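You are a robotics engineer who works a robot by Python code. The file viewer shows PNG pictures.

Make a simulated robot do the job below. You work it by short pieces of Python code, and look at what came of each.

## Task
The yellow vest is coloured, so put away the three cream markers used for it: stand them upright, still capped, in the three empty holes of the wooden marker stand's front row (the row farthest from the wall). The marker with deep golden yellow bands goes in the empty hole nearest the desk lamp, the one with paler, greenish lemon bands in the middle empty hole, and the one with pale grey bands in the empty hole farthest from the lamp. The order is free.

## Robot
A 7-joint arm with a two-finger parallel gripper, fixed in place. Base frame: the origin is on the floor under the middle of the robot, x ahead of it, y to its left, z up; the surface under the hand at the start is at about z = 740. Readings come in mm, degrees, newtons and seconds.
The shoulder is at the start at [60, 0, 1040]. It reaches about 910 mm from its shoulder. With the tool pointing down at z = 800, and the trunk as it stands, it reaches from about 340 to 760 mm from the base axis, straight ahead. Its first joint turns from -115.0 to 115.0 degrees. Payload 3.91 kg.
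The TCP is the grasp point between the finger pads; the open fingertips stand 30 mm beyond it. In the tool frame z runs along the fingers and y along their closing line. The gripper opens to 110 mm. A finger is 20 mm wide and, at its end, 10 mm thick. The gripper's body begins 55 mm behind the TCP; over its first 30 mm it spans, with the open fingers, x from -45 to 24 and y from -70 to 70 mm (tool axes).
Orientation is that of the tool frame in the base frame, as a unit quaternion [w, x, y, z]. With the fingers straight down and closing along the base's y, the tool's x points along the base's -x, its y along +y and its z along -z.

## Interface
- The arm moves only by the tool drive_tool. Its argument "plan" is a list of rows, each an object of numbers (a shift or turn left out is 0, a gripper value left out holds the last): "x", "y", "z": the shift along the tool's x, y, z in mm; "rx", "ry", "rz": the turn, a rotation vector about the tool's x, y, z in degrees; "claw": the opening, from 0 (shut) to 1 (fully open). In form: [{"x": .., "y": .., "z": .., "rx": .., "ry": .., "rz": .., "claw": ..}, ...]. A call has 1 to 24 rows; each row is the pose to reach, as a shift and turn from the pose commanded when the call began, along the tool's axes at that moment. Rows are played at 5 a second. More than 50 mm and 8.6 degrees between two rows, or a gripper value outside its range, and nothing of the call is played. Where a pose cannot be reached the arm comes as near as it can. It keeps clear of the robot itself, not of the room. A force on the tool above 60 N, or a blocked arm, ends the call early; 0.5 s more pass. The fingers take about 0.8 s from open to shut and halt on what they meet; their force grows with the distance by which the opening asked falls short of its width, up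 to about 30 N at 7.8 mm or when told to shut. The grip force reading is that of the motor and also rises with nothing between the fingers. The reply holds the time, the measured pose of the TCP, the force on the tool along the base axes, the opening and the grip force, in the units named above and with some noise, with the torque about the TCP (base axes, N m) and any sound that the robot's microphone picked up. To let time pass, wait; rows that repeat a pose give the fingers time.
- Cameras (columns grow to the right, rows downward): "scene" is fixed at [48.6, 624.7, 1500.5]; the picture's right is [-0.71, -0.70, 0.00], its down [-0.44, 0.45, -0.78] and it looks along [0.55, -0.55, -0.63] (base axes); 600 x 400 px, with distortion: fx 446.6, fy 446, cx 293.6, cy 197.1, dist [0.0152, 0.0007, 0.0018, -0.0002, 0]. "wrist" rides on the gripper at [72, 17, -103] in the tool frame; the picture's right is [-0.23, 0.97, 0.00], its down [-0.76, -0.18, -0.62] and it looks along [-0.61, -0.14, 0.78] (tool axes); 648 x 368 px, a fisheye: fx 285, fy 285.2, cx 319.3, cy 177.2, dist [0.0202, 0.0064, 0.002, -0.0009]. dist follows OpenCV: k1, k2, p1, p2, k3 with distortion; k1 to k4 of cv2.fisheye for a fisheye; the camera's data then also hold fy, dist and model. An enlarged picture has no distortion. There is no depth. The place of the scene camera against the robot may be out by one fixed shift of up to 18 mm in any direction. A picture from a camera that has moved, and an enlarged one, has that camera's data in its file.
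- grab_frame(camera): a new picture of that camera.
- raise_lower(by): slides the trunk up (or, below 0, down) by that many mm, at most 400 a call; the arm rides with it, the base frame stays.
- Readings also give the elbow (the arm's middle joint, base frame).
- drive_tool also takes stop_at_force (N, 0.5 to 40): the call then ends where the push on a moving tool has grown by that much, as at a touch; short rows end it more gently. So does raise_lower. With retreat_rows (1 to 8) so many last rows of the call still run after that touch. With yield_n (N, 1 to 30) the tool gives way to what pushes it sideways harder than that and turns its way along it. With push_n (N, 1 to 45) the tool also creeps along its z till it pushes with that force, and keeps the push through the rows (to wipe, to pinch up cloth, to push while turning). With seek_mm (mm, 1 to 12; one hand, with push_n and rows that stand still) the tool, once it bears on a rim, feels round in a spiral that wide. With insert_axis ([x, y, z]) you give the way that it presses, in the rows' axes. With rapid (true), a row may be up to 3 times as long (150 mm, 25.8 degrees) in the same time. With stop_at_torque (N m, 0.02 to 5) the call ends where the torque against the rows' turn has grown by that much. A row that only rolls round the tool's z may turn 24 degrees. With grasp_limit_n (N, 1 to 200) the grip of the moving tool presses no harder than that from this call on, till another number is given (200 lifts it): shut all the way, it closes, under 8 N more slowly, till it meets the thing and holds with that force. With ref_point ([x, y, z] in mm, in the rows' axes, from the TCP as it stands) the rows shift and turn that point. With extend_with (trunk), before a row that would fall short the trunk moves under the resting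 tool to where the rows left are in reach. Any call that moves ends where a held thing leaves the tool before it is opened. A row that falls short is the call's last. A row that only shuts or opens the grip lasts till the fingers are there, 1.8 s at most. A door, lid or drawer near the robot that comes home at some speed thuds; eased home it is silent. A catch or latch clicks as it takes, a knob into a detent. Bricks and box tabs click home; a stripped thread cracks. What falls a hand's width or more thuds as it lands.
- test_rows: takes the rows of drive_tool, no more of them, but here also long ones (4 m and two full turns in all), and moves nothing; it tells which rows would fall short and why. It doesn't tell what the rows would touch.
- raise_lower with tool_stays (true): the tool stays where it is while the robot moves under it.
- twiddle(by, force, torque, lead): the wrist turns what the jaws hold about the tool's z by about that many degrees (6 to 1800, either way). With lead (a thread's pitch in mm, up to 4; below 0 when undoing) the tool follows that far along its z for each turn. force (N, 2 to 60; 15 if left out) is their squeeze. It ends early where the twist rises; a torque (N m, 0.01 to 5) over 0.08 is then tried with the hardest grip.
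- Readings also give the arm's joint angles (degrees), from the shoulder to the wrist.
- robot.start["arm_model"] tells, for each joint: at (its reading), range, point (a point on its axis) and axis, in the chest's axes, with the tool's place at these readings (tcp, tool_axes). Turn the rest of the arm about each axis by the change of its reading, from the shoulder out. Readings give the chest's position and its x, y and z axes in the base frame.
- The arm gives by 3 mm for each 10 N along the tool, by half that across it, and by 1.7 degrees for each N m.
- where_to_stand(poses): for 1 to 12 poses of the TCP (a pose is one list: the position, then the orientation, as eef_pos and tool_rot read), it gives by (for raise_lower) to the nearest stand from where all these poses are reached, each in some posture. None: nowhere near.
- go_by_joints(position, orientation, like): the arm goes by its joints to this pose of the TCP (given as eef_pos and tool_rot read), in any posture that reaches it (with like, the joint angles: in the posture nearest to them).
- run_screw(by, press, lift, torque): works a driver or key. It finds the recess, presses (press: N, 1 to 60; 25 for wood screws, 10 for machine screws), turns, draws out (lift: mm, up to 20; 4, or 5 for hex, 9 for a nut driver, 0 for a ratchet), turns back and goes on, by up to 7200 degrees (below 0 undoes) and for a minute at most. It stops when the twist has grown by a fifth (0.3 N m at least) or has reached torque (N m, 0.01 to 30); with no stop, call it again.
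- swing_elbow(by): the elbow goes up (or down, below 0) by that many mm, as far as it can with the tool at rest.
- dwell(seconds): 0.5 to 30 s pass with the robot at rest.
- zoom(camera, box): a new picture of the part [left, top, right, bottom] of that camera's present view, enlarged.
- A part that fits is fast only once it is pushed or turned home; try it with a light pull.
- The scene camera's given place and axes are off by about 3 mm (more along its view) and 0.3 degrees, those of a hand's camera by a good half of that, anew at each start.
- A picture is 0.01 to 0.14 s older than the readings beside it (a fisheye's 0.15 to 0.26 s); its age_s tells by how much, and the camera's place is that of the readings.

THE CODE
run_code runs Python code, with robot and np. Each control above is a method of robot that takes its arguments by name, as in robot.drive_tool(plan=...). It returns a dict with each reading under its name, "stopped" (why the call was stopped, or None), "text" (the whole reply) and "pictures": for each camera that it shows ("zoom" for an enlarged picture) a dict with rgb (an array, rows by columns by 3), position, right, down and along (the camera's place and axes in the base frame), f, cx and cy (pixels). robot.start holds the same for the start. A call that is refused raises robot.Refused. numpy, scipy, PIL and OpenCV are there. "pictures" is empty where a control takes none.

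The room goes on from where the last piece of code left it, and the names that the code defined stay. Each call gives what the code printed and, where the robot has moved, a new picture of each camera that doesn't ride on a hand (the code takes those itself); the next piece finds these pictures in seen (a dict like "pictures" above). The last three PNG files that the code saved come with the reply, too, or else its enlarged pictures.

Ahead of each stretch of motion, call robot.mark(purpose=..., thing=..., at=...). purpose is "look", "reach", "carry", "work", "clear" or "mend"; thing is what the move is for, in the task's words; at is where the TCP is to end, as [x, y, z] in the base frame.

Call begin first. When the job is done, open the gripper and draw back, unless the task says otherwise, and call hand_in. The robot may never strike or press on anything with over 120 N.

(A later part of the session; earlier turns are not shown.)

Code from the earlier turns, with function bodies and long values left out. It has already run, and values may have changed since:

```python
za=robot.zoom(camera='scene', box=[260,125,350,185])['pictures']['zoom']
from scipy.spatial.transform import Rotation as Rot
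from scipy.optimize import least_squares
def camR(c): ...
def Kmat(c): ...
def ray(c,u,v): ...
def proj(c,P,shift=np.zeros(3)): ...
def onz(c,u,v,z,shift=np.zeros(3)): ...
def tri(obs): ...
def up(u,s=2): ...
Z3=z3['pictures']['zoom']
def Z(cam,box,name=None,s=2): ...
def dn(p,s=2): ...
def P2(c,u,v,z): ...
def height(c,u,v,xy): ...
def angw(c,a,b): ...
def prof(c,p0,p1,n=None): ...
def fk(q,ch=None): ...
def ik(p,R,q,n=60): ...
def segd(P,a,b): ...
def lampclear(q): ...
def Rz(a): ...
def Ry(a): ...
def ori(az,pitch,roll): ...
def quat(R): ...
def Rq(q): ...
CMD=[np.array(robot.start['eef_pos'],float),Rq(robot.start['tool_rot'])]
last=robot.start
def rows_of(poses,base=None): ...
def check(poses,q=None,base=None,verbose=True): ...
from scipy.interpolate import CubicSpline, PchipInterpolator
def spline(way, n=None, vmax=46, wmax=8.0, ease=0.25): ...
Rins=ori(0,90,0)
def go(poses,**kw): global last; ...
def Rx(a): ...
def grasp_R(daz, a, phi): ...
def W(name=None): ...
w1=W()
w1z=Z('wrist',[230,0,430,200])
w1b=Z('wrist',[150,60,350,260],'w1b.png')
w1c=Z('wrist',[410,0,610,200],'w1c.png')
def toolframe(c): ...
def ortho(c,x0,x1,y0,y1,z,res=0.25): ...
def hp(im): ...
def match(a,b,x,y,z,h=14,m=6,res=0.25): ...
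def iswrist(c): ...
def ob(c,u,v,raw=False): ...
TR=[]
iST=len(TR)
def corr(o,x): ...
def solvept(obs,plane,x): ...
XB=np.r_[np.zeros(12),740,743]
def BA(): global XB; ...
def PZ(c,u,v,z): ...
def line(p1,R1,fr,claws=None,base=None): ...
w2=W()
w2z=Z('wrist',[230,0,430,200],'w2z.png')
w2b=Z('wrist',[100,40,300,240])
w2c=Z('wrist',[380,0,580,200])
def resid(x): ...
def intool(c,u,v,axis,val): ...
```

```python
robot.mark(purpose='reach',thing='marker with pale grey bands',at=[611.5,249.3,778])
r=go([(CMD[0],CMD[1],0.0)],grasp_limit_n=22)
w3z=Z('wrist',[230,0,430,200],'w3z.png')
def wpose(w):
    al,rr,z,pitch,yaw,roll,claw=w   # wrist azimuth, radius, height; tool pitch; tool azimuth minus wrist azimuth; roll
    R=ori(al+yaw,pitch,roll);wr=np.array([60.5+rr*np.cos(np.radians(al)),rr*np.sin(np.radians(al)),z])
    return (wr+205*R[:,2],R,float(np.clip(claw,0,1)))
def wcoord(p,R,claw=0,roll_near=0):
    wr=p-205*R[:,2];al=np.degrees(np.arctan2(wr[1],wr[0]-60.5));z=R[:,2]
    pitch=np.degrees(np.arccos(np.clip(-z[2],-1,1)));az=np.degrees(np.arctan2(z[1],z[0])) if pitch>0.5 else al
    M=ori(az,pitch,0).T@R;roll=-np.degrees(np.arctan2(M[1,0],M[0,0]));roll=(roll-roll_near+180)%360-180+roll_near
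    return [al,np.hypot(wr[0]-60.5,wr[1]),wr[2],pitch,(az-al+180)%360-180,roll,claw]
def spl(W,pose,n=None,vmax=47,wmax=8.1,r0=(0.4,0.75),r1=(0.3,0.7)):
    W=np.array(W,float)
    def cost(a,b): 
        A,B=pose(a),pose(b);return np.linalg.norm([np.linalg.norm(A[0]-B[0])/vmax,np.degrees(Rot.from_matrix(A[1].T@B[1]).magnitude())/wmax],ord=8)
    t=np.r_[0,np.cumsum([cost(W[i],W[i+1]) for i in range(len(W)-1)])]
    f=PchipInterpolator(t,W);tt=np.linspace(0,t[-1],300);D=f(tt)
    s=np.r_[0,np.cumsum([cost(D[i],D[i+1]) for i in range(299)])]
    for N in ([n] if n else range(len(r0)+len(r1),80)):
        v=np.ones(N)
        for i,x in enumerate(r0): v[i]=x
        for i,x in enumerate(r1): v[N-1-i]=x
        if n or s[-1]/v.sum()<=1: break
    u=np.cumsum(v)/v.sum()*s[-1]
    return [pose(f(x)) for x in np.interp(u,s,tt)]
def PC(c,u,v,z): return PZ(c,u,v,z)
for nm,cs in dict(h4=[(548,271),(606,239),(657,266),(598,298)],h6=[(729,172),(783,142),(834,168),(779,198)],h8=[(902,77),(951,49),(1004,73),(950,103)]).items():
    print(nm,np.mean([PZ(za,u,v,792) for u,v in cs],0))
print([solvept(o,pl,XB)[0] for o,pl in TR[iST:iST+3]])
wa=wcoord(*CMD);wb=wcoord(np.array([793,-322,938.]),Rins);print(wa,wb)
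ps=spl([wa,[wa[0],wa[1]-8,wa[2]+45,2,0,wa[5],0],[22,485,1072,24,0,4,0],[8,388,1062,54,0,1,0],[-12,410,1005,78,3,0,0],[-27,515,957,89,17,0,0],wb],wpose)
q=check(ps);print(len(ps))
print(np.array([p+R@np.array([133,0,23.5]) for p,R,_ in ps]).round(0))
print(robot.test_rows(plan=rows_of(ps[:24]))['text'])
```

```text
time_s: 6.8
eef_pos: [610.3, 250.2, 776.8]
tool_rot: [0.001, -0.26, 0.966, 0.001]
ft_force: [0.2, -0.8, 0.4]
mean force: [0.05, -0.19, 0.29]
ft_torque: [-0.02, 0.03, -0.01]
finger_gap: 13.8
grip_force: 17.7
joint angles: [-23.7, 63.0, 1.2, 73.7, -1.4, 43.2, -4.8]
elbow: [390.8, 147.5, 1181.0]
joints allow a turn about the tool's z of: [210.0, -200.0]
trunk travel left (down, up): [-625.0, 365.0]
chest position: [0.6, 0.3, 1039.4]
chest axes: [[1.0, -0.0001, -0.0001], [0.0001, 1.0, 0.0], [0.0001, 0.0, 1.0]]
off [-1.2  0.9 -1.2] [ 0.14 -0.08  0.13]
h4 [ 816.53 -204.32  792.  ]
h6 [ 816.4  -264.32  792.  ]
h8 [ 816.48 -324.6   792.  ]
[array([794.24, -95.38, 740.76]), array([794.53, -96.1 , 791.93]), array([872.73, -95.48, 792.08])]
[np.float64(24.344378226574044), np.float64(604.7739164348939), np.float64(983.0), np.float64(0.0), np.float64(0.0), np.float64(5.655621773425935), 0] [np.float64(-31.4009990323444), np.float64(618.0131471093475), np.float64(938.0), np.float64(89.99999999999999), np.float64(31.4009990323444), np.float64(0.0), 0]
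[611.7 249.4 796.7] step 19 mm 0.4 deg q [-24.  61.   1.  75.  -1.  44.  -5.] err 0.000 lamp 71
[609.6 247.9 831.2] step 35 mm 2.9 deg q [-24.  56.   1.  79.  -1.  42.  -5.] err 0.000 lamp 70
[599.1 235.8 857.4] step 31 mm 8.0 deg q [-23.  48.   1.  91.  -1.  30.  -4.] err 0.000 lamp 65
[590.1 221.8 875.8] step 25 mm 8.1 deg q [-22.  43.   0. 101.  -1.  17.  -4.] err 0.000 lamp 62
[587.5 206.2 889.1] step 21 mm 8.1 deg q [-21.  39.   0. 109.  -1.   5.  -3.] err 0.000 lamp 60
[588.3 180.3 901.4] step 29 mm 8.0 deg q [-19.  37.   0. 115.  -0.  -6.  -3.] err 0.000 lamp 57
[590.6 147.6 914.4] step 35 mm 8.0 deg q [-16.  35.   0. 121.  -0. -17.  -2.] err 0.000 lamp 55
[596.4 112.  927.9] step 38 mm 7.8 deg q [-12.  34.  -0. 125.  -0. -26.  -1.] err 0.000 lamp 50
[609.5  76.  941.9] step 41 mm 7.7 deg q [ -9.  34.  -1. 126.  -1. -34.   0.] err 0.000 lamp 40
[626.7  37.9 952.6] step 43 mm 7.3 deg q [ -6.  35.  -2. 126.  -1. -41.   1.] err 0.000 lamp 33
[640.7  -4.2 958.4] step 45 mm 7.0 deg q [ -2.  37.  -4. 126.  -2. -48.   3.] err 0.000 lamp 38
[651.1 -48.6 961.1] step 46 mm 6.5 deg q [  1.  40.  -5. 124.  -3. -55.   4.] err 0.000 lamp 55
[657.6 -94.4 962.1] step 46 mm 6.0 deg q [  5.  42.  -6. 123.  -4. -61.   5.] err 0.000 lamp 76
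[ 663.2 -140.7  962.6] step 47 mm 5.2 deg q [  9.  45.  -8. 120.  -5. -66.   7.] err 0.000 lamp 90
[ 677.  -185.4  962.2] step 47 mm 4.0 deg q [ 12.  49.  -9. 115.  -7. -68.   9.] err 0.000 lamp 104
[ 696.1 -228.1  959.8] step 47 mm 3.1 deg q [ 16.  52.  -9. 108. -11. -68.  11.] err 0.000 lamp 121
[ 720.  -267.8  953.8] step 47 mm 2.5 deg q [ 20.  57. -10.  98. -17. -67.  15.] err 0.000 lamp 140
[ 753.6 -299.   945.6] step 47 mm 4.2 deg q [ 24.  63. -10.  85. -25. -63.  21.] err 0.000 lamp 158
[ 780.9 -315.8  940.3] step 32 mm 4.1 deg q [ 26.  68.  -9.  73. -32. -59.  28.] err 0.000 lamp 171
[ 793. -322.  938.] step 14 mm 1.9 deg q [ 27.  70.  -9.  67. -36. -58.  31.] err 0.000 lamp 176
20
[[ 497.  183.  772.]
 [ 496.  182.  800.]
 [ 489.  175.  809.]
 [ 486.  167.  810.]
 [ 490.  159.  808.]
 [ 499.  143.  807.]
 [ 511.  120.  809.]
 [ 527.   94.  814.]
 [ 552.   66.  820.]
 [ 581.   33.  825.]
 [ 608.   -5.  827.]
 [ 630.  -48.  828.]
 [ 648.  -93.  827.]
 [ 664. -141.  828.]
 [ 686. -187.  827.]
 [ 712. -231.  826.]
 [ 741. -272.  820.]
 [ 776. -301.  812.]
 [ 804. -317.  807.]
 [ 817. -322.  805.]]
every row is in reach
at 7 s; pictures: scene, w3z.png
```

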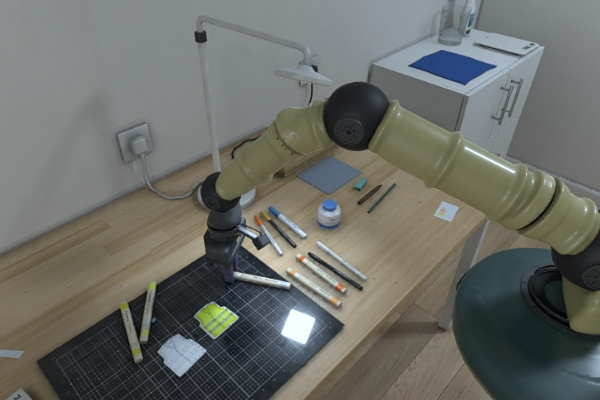

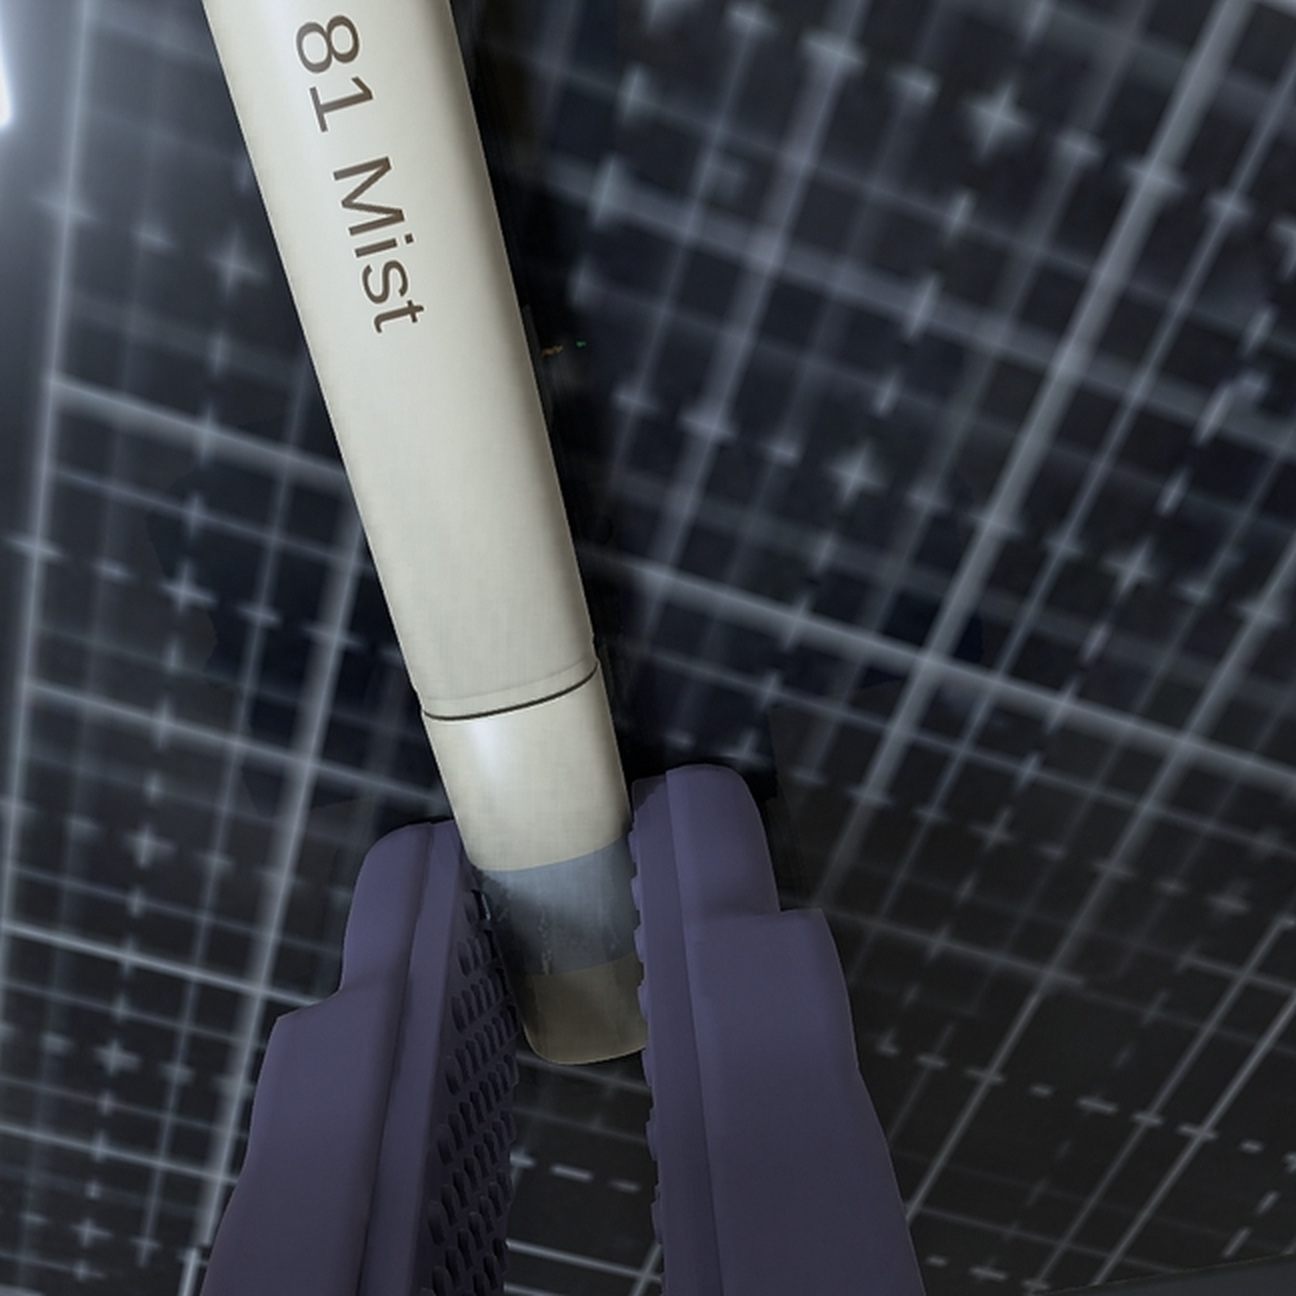

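```python
wa=wcoord(*CMD);wb=wcoord(np.array([793.2,-324.6,939.]),Rins)
ps=spl([wa,[wa[0],wa[1]-8,wa[2]+45,2,0,wa[5],0],[24,470,1070,23,0,4,0],[13,345,1066,50,0,1,0],[-11,350,1020,75,2,0,0],[-28,495,962,88,17,0,0],wb],wpose)
q=check(ps);print(len(ps))
print(np.array([p+R@np.array([133,0,23.5]) for p,R,_ in ps]).round(0).T)
bt=PZ(Z3,403,95,740);print('bottle',bt,height(Z3,up(405,1)*2+0.5,up(40,1)*2+0.5,onz(Z3,403,97,740)),onz(Z3,403,97,740))
t=robot.test_rows(plan=rows_of(ps))['text'];print(t)
```

```text
[611.6 249.4 796.8] step 19 mm 0.4 deg q [-24.  61.   1.  74.  -1.  44.  -5.] err 0.000 lamp 71
[608.9 248.1 831.1] step 34 mm 2.9 deg q [-24.  56.   1.  79.  -1.  42.  -5.] err 0.000 lamp 70
[589.9 238.5 856.9] step 33 mm 8.0 deg q [-24.  48.   1.  93.  -1.  28.  -4.] err 0.000 lamp 71
[570.5 228.1 874.9] step 28 mm 8.1 deg q [-24.  42.   0. 105.  -1.  15.  -3.] err 0.000 lamp 76
[556.  215.6 887.6] step 23 mm 8.1 deg q [-23.  37.   0. 114.  -1.   1.  -3.] err 0.000 lamp 85
[545.  188.3 900.5] step 32 mm 8.0 deg q [-21.  34.  -0. 123.  -0. -12.  -2.] err 0.000 lamp 91
[539.3 155.2 914.6] step 36 mm 7.9 deg q [-18.  31.  -0. 130.  -1. -23.  -1.] err 0.000 lamp 94
[544.4 121.9 929.7] step 37 mm 7.9 deg q [-15.  30.  -1. 134.  -1. -33.   0.] err 0.000 lamp 86
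[564.5  89.  943.9] step 41 mm 7.6 deg q [-12.  31.  -2. 135.  -1. -40.   1.] err 0.000 lamp 67
[581.2  49.4 953.3] step 44 mm 7.2 deg q [ -8.  32.  -4. 135.  -2. -46.   2.] err 0.000 lamp 54
[592.5   6.  959.4] step 45 mm 6.8 deg q [ -5.  33.  -6. 135.  -2. -53.   4.] err 0.000 lamp 53
[598.6 -39.2 963.5] step 46 mm 6.5 deg q [ -1.  35.  -7. 134.  -3. -59.   5.] err 0.000 lamp 64
[600.  -85.2 966.3] step 46 mm 6.2 deg q [  2.  38.  -9. 134.  -3. -65.   6.] err 0.000 lamp 86
[ 604.9 -131.1  967.7] step 46 mm 5.6 deg q [  6.  41. -11. 132.  -4. -70.   8.] err 0.000 lamp 113
[ 624.6 -173.6  966.4] step 47 mm 3.9 deg q [ 10.  44. -12. 126.  -7. -72.   9.] err 0.000 lamp 120
[ 649.7 -213.   963.5] step 47 mm 2.9 deg q [ 13.  48. -13. 118. -10. -72.  12.] err 0.000 lamp 125
[ 678.1 -250.1  959. ] step 47 mm 2.5 deg q [ 17.  52. -13. 109. -14. -70.  14.] err 0.000 lamp 134
[ 711.6 -282.1  952.3] step 47 mm 3.0 deg q [ 20.  57. -13.  98. -19. -68.  18.] err 0.000 lamp 145
[ 750.7 -307.   945.9] step 47 mm 4.4 deg q [ 23.  63. -13.  84. -26. -63.  24.] err 0.000 lamp 158
[ 780.2 -320.2  941.2] step 33 mm 3.8 deg q [ 25.  68. -12.  72. -32. -60.  30.] err 0.000 lamp 167
[ 793.2 -324.6  939. ] step 14 mm 1.8 deg q [ 26.  70. -12.  67. -35. -58.  33.] err 0.000 lamp 171
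21
[[ 497.  495.  480.  467.  461.  458.  461.  476.  507.  535.  557.  574.
   586.  601.  629.  660.  694.  731.  773.  804.  817.]
 [ 183.  182.  176.  171.  165.  148.  125.  102.   77.   44.    5.  -38.
   -83. -130. -174. -216. -254. -286. -309. -321. -325.]
 [ 772.  800.  808.  809.  806.  806.  809.  815.  822.  826.  829.  831.
   832.  833.  831.  829.  825.  819.  813.  808.  806.]]
bottle [747.73  31.88 740.  ] [580.31 -38.94 801.6 ] [579.19 -39.84 740.  ]
every row is in reach
at 7 s; pictures: scene
```

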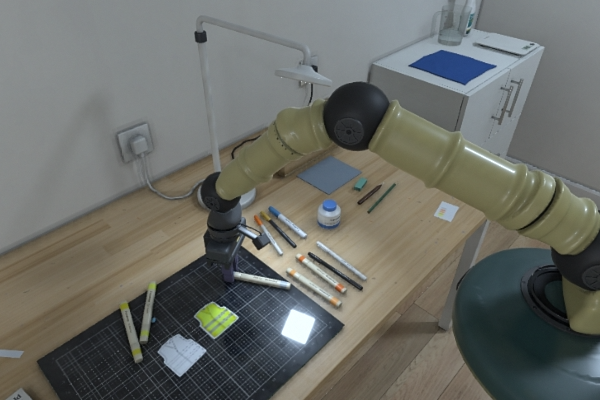

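```python
robot.mark(purpose='carry',thing='marker with pale grey bands',at=[793.2,-324.6,880])
r=go(ps)
w4=W('w4.png');print(toolframe(w4)[0],fk(last['joint angles'])[0])
s4=Z('scene',[295,70,400,160],'s4.png')
s4b=Z('scene',[305,115,355,148],'s4b.png')
```

```text
time_s: 11.4
eef_pos: [790.5, -322.1, 936.9]
tool_rot: [0.706, -0.001, 0.708, -0.004]
ft_force: [-0.6, -0.4, -0.1]
ft_torque: [0.04, 0.01, -0.05]
finger_gap: 13.8
grip_force: 17.1
joint angles: [25.5, 70.3, -12.1, 67.6, -34.4, -58.8, 32.2]
elbow: [396.3, -170.0, 1136.2]
joints allow a turn about the tool's z of: [340.0, -270.0]
trunk travel left (down, up): [-625.0, 365.0]
chest position: [0.6, 0.5, 1039.4]
chest axes: [[1.0, -0.0001, -0.0001], [0.0001, 1.0, -0.0002], [0.0001, 0.0002, 1.0]]
off [-2.7  2.5 -2.1] [-0.41  0.16 -0.24]
[ 789.66 -322.76  935.19] [ 790.61 -322.75  935.46]
at 11 s; pictures: scene, w4.png, s4.png, s4b.png
```

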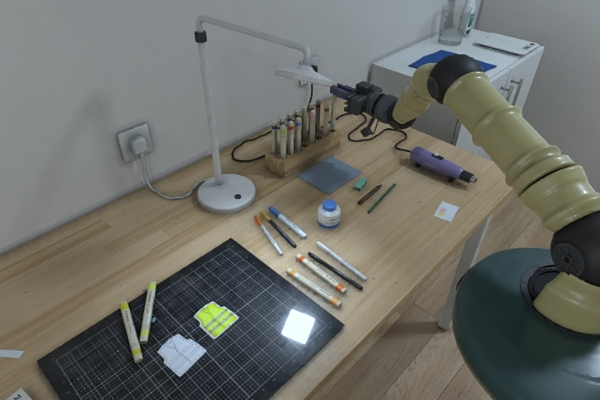

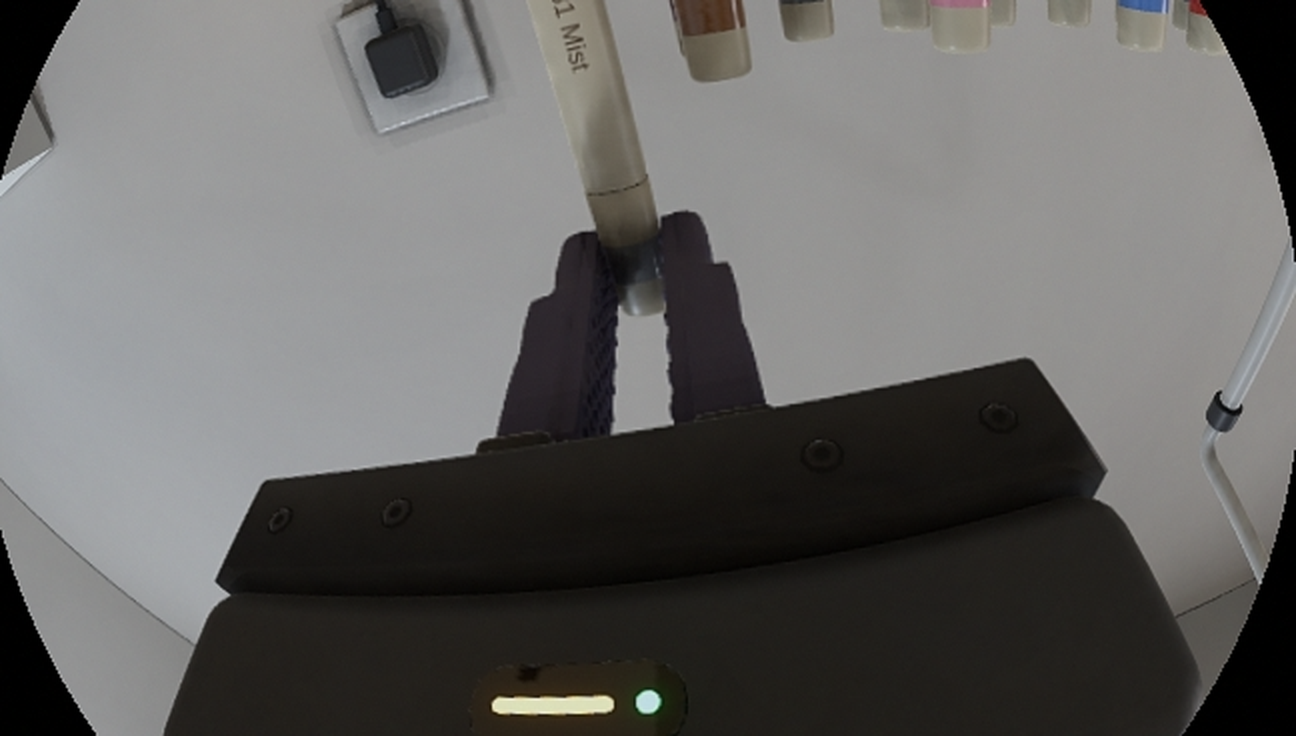

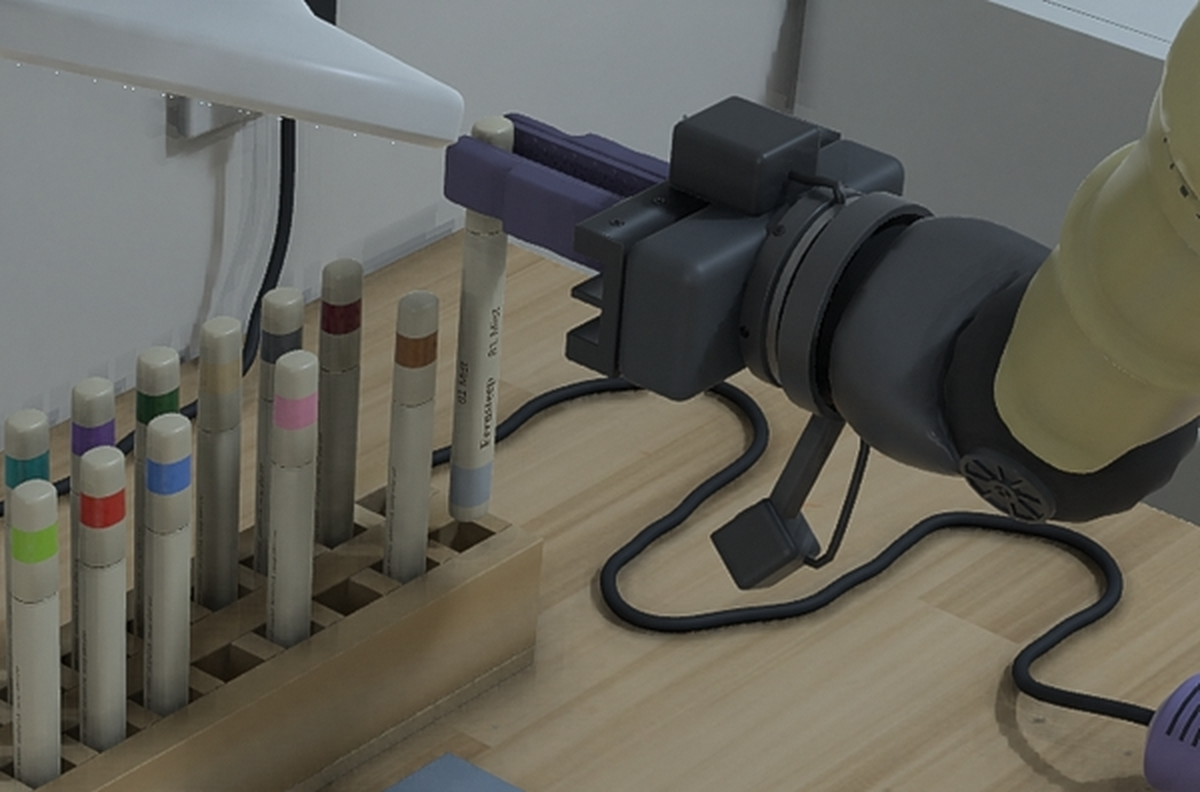

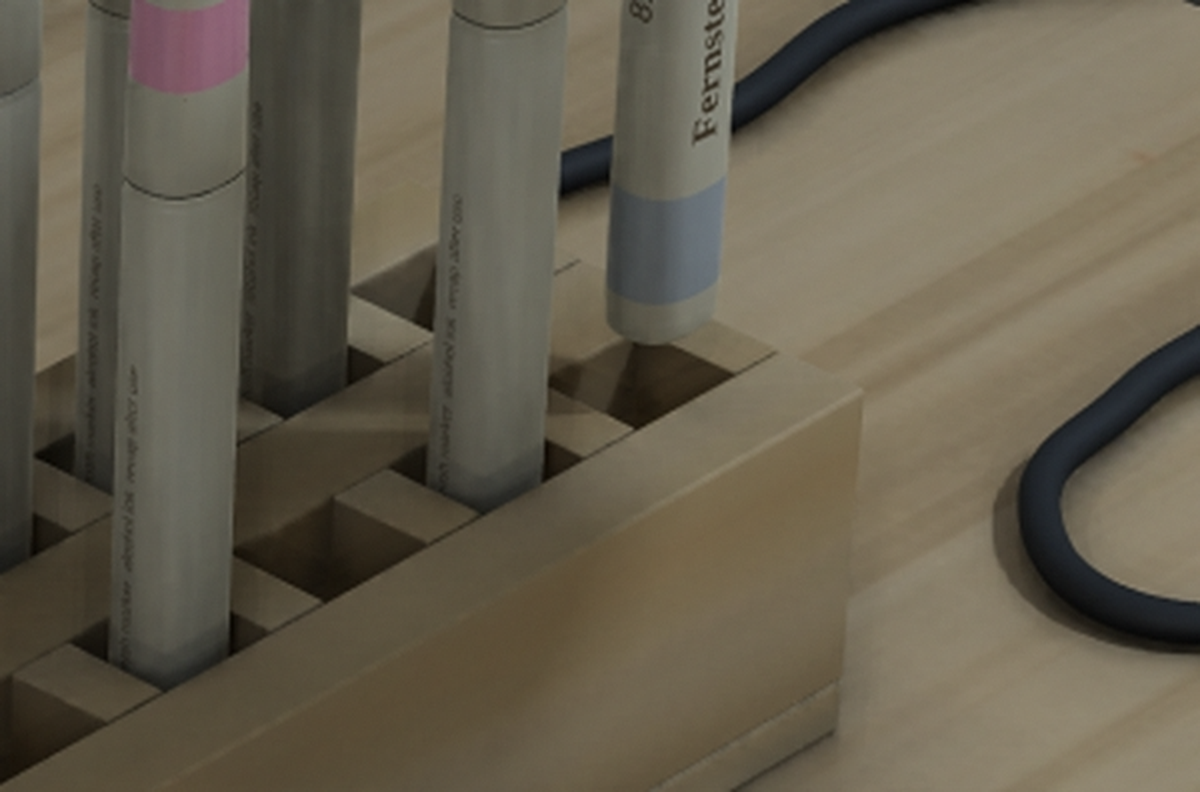

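```python
w4=W();print(toolframe(w4)[0])
w4z=Z('wrist',[240,0,420,180],'w4z.png')
w4r=Z('wrist',[400,0,600,120],'w4r.png')
s4c=Z('scene',[305,78,395,138],'s4c.png')
```

```text
[ 789.66 -322.76  935.19]
at 11 s; pictures: w4z.png, w4r.png, s4c.png
```

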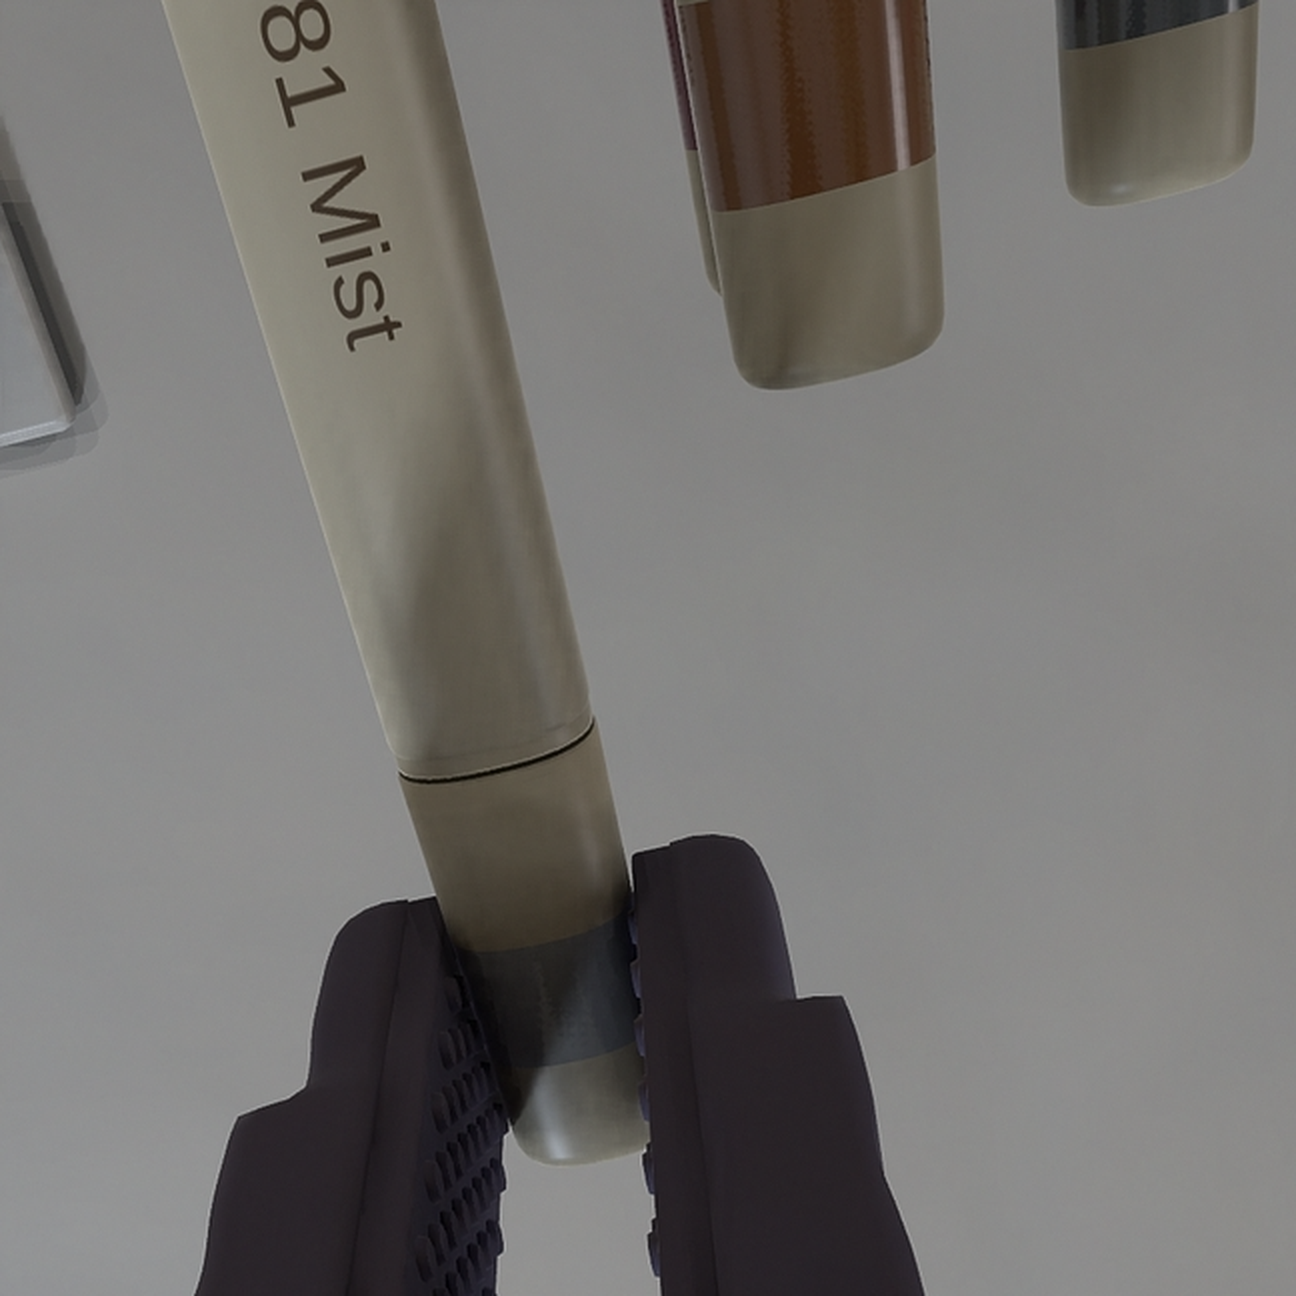

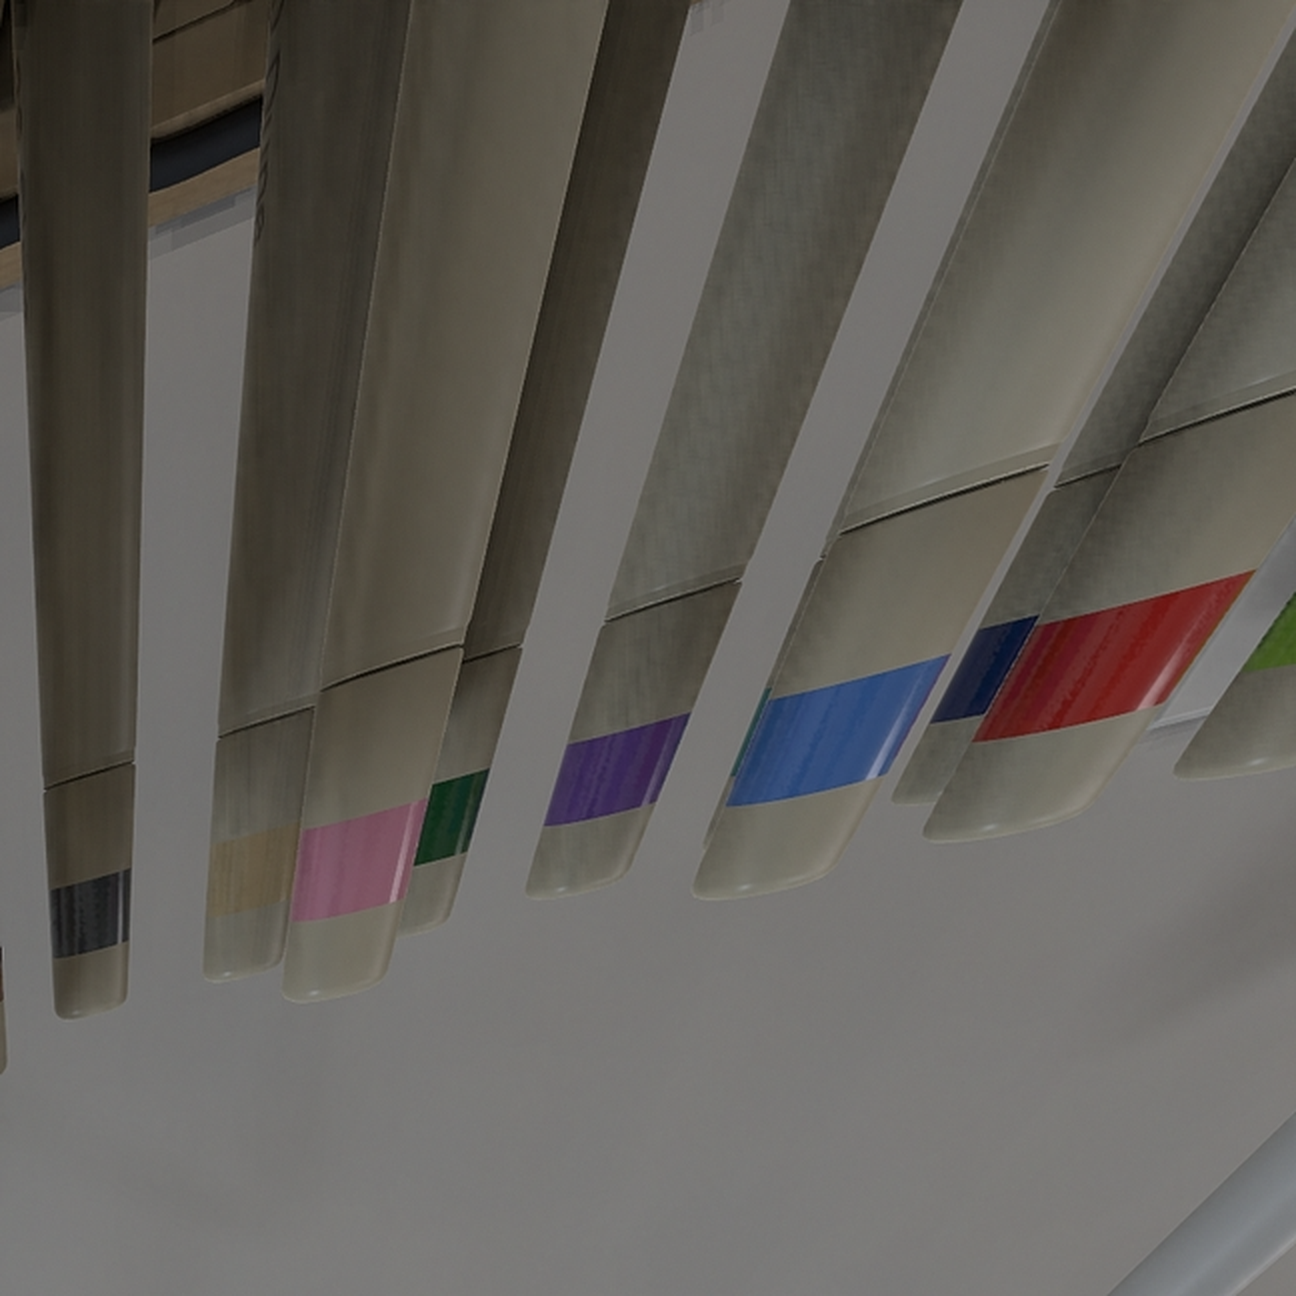

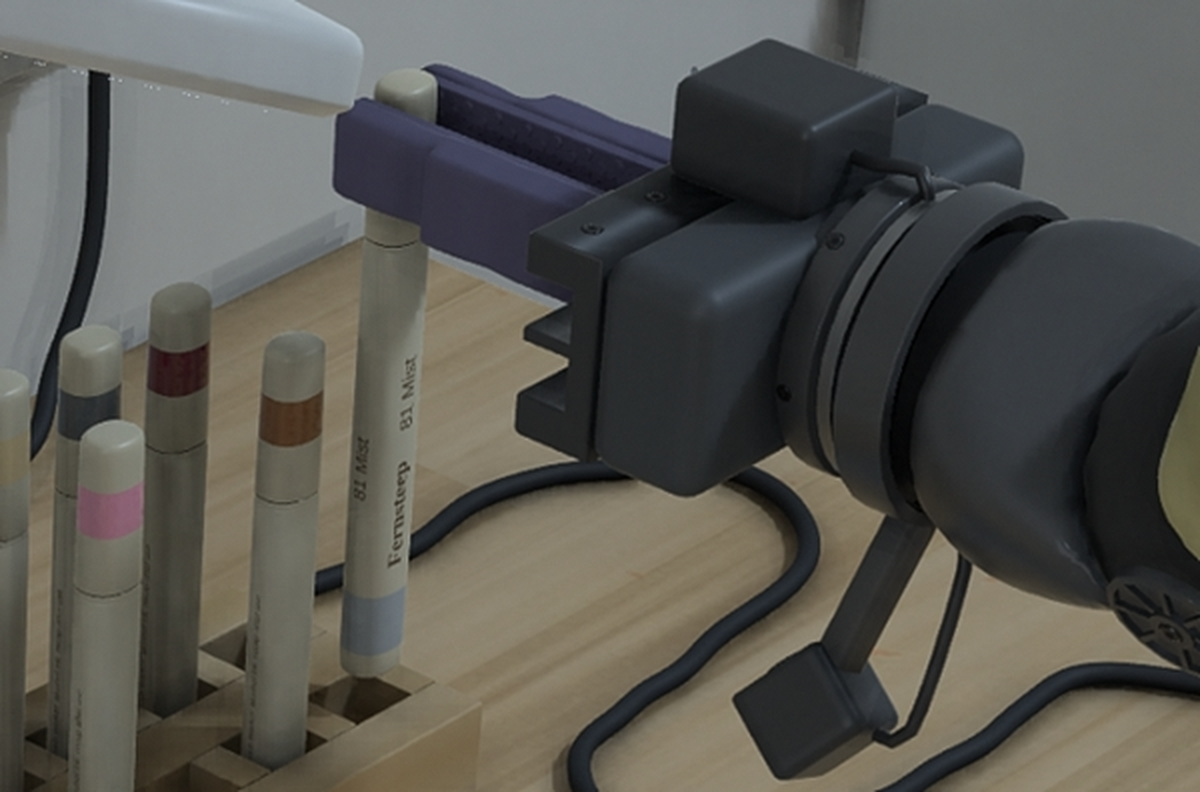

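```python
from scipy.ndimage import map_coordinates, gaussian_filter1d
def edge(c,a,b,w=3.0,n=40,raw=False):
    a=np.array(a,float);b=np.array(b,float)
    if not raw: a=up(a);b=up(b)
    t=(b-a)/np.linalg.norm(b-a);nn=np.array([-t[1],t[0]]);s=np.arange(-w-2,w+2.01,0.25);pts=[];ts=np.linspace(0,1,n);off=[]
    im=c['rgb'].astype(float)
    for f in ts:
        pr=0
        for dl in (-1,0,1):
            P=a+(b-a)*f+t*dl+s[:,None]*nn
            pr=pr+np.stack([map_coordinates(im[...,k],[P[:,1],P[:,0]],order=1,mode='nearest') for k in range(3)],1)
        g=np.linalg.norm(gaussian_filter1d(pr,3,axis=0,order=1),axis=1);g[np.abs(s)>w]=0
        off.append(s[g.argmax()])
    off=np.array(off)
    x=least_squares(lambda x:x[0]+x[1]*ts-off,[np.median(off),0],loss='cauchy',f_scale=0.4).x
    return a+nn*x[0],b+nn*(x[0]+x[1]),np.median(np.abs(x[0]+x[1]*ts-off))
def midplane(c,L,Rr,w=3.0,raw=False,verbose=False):
    ns=[]
    for e in (L,Rr):
        a,b,m=edge(c,*e,w=w,raw=raw)
        if verbose: print('   edge',dn(a),dn(b),round(m,2))
        o,d1=corr(ob(c,*a,raw=True),XB);_,d2=corr(ob(c,*b,raw=True),XB);n=np.cross(d1,d2);ns.append(n/np.linalg.norm(n))
    n=ns[0]+ns[1];return o,n/np.linalg.norm(n),ns
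def axis_at(p1,p2,z):
    A=np.array([p1[1][:2],p2[1][:2]]);b=np.array([p[1]@p[0]-p[1][2]*z for p in (p1,p2)])
    return np.r_[np.linalg.solve(A,b),z]
ms=midplane(s4c,[(362,260),(342,640)],[(427,262),(402,640)],verbose=True)
mw=midplane(w4z,[(166,10),(392,740)],[(438,10),(587,680)],verbose=True)
bs=midplane(s4c,[(255,510),(243,730)],[(317,510),(305,730)],verbose=True)
bw=midplane(w4z,[(681,15),(729,320)],[(927,15),(942,300)],verbose=True)
for z in (792,802,870,936): print(z,axis_at(ms,mw,z),axis_at(bs,bw,z))
print('width',abs((axis_at(ms,mw,880)-mw[0])@(mw[2][0]-mw[2][1])),abs((axis_at(ms,mw,850)-ms[0])@(ms[2][0]-ms[2][1])),abs((axis_at(bs,bw,880)-bw[0])@(bw[2][0]-bw[2][1])))
def hz(c,u,v,xy):
    o,d=corr(ob(c,u,v),XB);t=np.dot(np.array(xy[:2])-o[:2],d[:2])/np.dot(d[:2],d[:2]); return o+t*d
print('bottom',hz(s4b,660,318,axis_at(ms,mw,802)),'top',hz(s4c,406,82,axis_at(ms,mw,945)),'brown top',hz(s4c,296,345,axis_at(bs,bw,880)))
print('hole7',np.mean([PZ(s4b,u,v,792) for u,v in [(392,468),(583,459)]],0),'hole8',np.mean([PZ(s4b,u,v,792) for u,v in [(549,383),(734,375)]],0))
```

```text
edge [361.91 260.  ] [339.42 639.86] 0.09
   edge [427.51 262.03] [401.61 639.97] 0.77
   edge [163.67  10.72] [386.05 741.84] 0.07
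   edge [436.58  10.32] [585.62 680.31] 0.04
   edge [253.01 509.89] [241.65 729.93] 0.14
   edge [317.59 510.03] [305.91 730.05] 0.33
   edge [674.87  15.96] [725.11 320.61] 0.09
   edge [926.97  15.  ] [943.51 299.92] 0.08
792 [ 812.54 -322.53  792.  ] [ 815.85 -293.01  792.  ]
802 [ 812.53 -322.5   802.  ] [ 815.89 -293.04  802.  ]
870 [ 812.46 -322.3   870.  ] [ 816.2  -293.26  870.  ]
936 [ 812.39 -322.1   936.  ] [ 816.5  -293.47  936.  ]
width 15.490290454614785 14.524000078656579 14.562785296071262
bottom [ 812.37 -322.63  803.16] top [ 812.4  -322.06  948.23] brown top [ 815.91 -293.57  894.07]
hole7 [ 816.15 -294.04  792.  ] hole8 [ 816.04 -324.23  792.  ]
at 11 s; pictures: none, as the robot has not moved
```

```python
r=go(line(CMD[0]+[3.1,-0.7,-7],Rins,[0.6,1.0]))
def track(c,A,B,hw,w=4.0,verbose=False):
    # outline near the predicted 3-D segment A-B of half width hw
    A=np.array(A,float);B=np.array(B,float);o,_=corr(ob(c,0,0),XB)
    n=np.cross(B-A,(A+B)/2-o);n/=np.linalg.norm(n)
    L=[projc(c,P+n*hw) for P in (A,B)];Rr=[projc(c,P-n*hw) for P in (A,B)]
    return midplane(c,L,Rr,w=w,raw=True,verbose=verbose)
def projc(c,P):
    uv=proj(c,P)[0]
    for _ in range(3):
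        o,d=corr(ob(c,*uv,raw=True),XB);Q=o+d*np.linalg.norm(P-o)
        uv=uv+proj(c,P)[0]-proj(c,Q)[0]
    return uv
w5z=Z('wrist',[240,0,420,180],'w5z.png');print(toolframe(w5z)[0],fk(last['joint angles'])[0])
s5c=Z('scene',[305,78,395,138]);s5b=Z('scene',[305,115,355,148],'s5b.png')
ms=track(s5c,[815.5,-323,905],[815.5,-323,803],7.4,w=5,verbose=True)
mw=track(w5z,[815.5,-323,868],[815.5,-323,903],7.8,w=10,verbose=True)
for z in (792,870,930): print(axis_at(ms,mw,z))
```

```text
time_s: 12.2
eef_pos: [794.3, -326.4, 930.3]
tool_rot: [0.707, -0.002, 0.708, -0.002]
ft_force: [-0.8, -0.6, -0.1]
ft_torque: [-0.03, 0.0, -0.02]
finger_gap: 13.8
grip_force: 17.5
joint angles: [25.6, 71.4, -12.1, 65.6, -34.6, -58.1, 32.7]
elbow: [399.0, -174.0, 1129.0]
joints allow a turn about the tool's z of: [340.0, -270.0]
trunk travel left (down, up): [-625.0, 365.0]
chest position: [0.8, 0.3, 1039.4]
chest axes: [[1.0, -0.0001, -0.0003], [0.0001, 1.0, 0.0], [0.0003, 0.0, 1.0]]
off [-2.  -1.1 -1.7] [-0.32  0.08  0.  ]
[ 794.85 -324.02  930.08] [ 795.17 -324.62  931.97]
   edge [414.14 259.24] [387.54 659.68] 0.56
   edge [348.79 256.24] [325.24 656.49] 0.13
   edge [465.13 135.58] [588.73 694.47] 0.08
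   edge [223.04 205.65] [388.29 749.64] 0.06
[ 817.14 -323.43  792.  ]
[ 817.18 -323.38  870.  ]
[ 817.21 -323.34  930.  ]
at 12 s; pictures: scene, w5z.png, s5b.png
```

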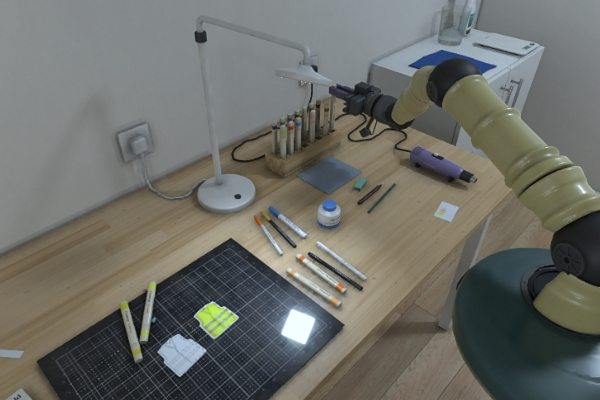

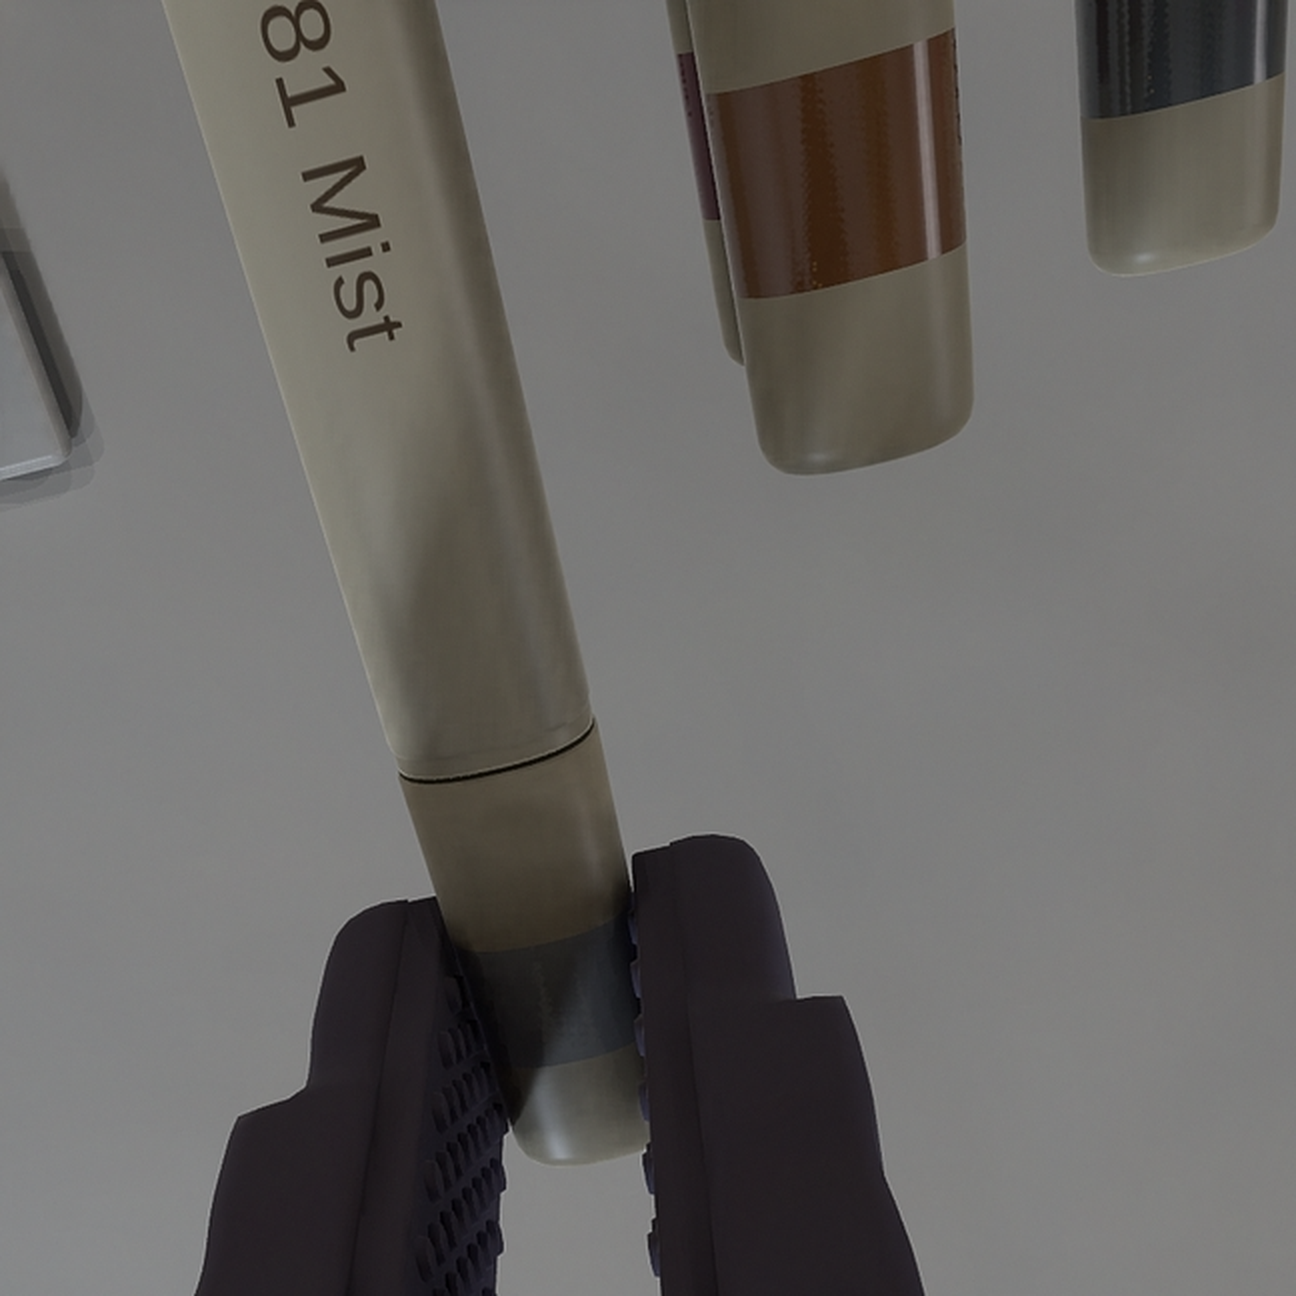

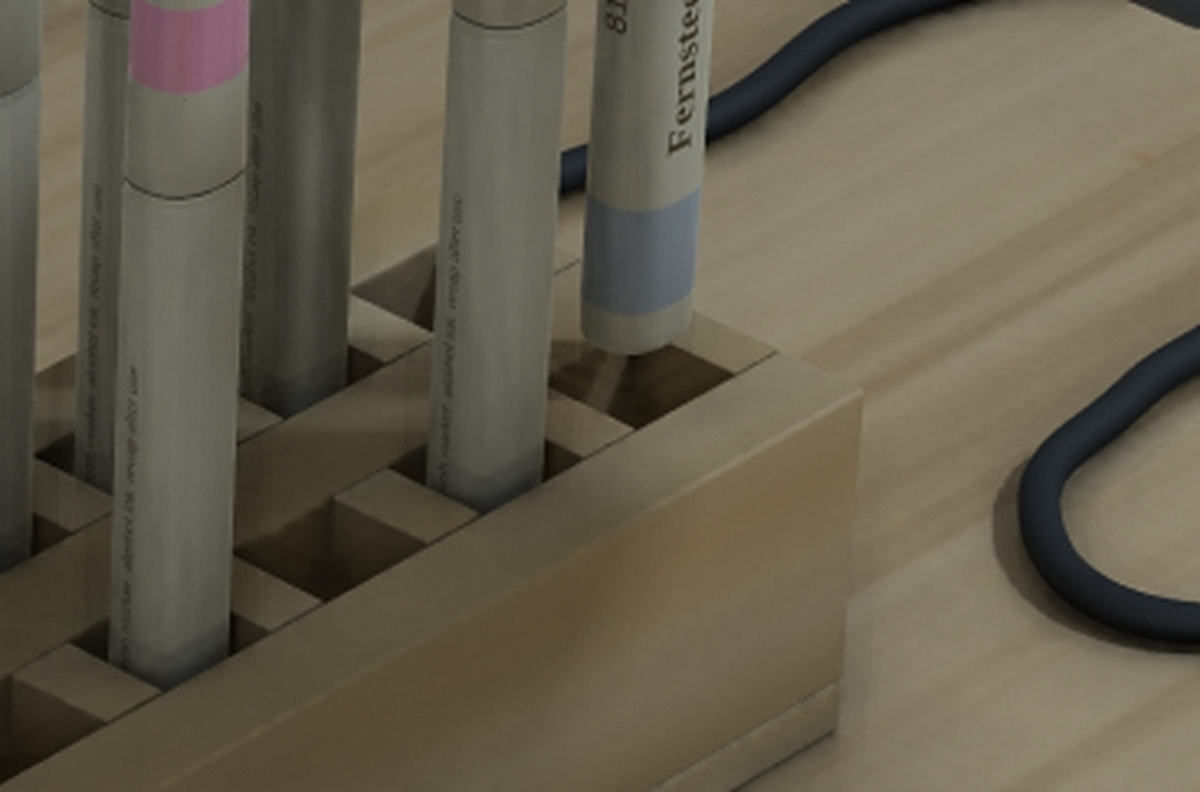

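```python
bw=midplane(w5z,[(712,100),(743,290)],[(955,20),(971,370)],w=2,verbose=True)
print(axis_at(bs,bw,880),axis_at(ms,mw,792),hz(s5b,636,327,axis_at(ms,mw,798)))
ms2=track(s5b,[816.5,-323,835],[816.5,-323,803],7.4,w=6,verbose=True);bs2=track(s5b,[816,-293.3,845],[816,-293.3,800],7.4,w=6,verbose=True)
print(axis_at(ms2,mw,800),axis_at(bs2,bw,830))
```

```text
edge [708.08 100.64] [739.09 290.64] 0.02
   edge [954.26  20.03] [972.45 369.93] 0.09
[ 816.54 -293.65  880.  ] [ 817.14 -323.43  792.  ] [ 816.98 -323.56  799.59]
   edge [708.46  88.9 ] [690.52 309.43] 0.27
   edge [592.28  83.09] [579.64 303.77] 0.22
   edge [562.25 100.58] [546.07 414.26] 0.42
   edge [445.58  95.61] [429.18 409.03] 0.18
[ 817.27 -323.44  800.  ] [ 816.34 -293.63  830.  ]
at 12 s; pictures: none, as the robot has not moved
```

```python
def insert(dxy,depths,R=None,f=3.0):
    p0=CMD[0].copy();R1=CMD[1] if R is None else R;poses=[]
    rv=Rot.from_matrix(R1@CMD[1].T).as_rotvec()
    for i,d in enumerate(depths):
        k=min(1,(i+1)/2);poses.append((p0+np.r_[np.array(dxy)*k,-d],Rot.from_rotvec(rv*k).as_matrix()@CMD[1],None))
    return go(poses,stop_at_force=f)
r=insert([-0.7,0.0],[2,4.5,7,9.5,12.5,17,22,27,32,37,42,45.5,48,49.5,51,52])
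w6z=Z('wrist',[240,0,420,180],'w6z.png');print(toolframe(w6z)[0],fk(last['joint angles'])[0])
s6c=Z('scene',[295,88,385,148],'s6c.png')
```

```text
time_s: 15.6
eef_pos: [795.1, -325.0, 882.0]
tool_rot: [0.708, 0.0, 0.706, 0.0]
ft_force: [-0.7, 0.0, 1.3]
ft_torque: [-0.02, 0.05, -0.03]
finger_gap: 13.8
grip_force: 17.5
joint angles: [26.2, 77.7, -11.3, 61.3, -33.0, -59.5, 30.8]
elbow: [404.5, -177.0, 1086.6]
joints allow a turn about the tool's z of: [190.0, -260.0]
trunk travel left (down, up): [-625.0, 365.0]
chest position: [0.6, 0.3, 1039.4]
chest axes: [[1.0, -0.0001, 0.0], [0.0001, 1.0, 0.0], [0.0, 0.0, 1.0]]
off [-0.5  0.3  2. ] [ 0.   -0.16  0.  ]
[ 795.3  -323.57  881.73] [ 795.75 -324.51  881.53]
at 16 s; pictures: scene, w6z.png, s6c.png
```

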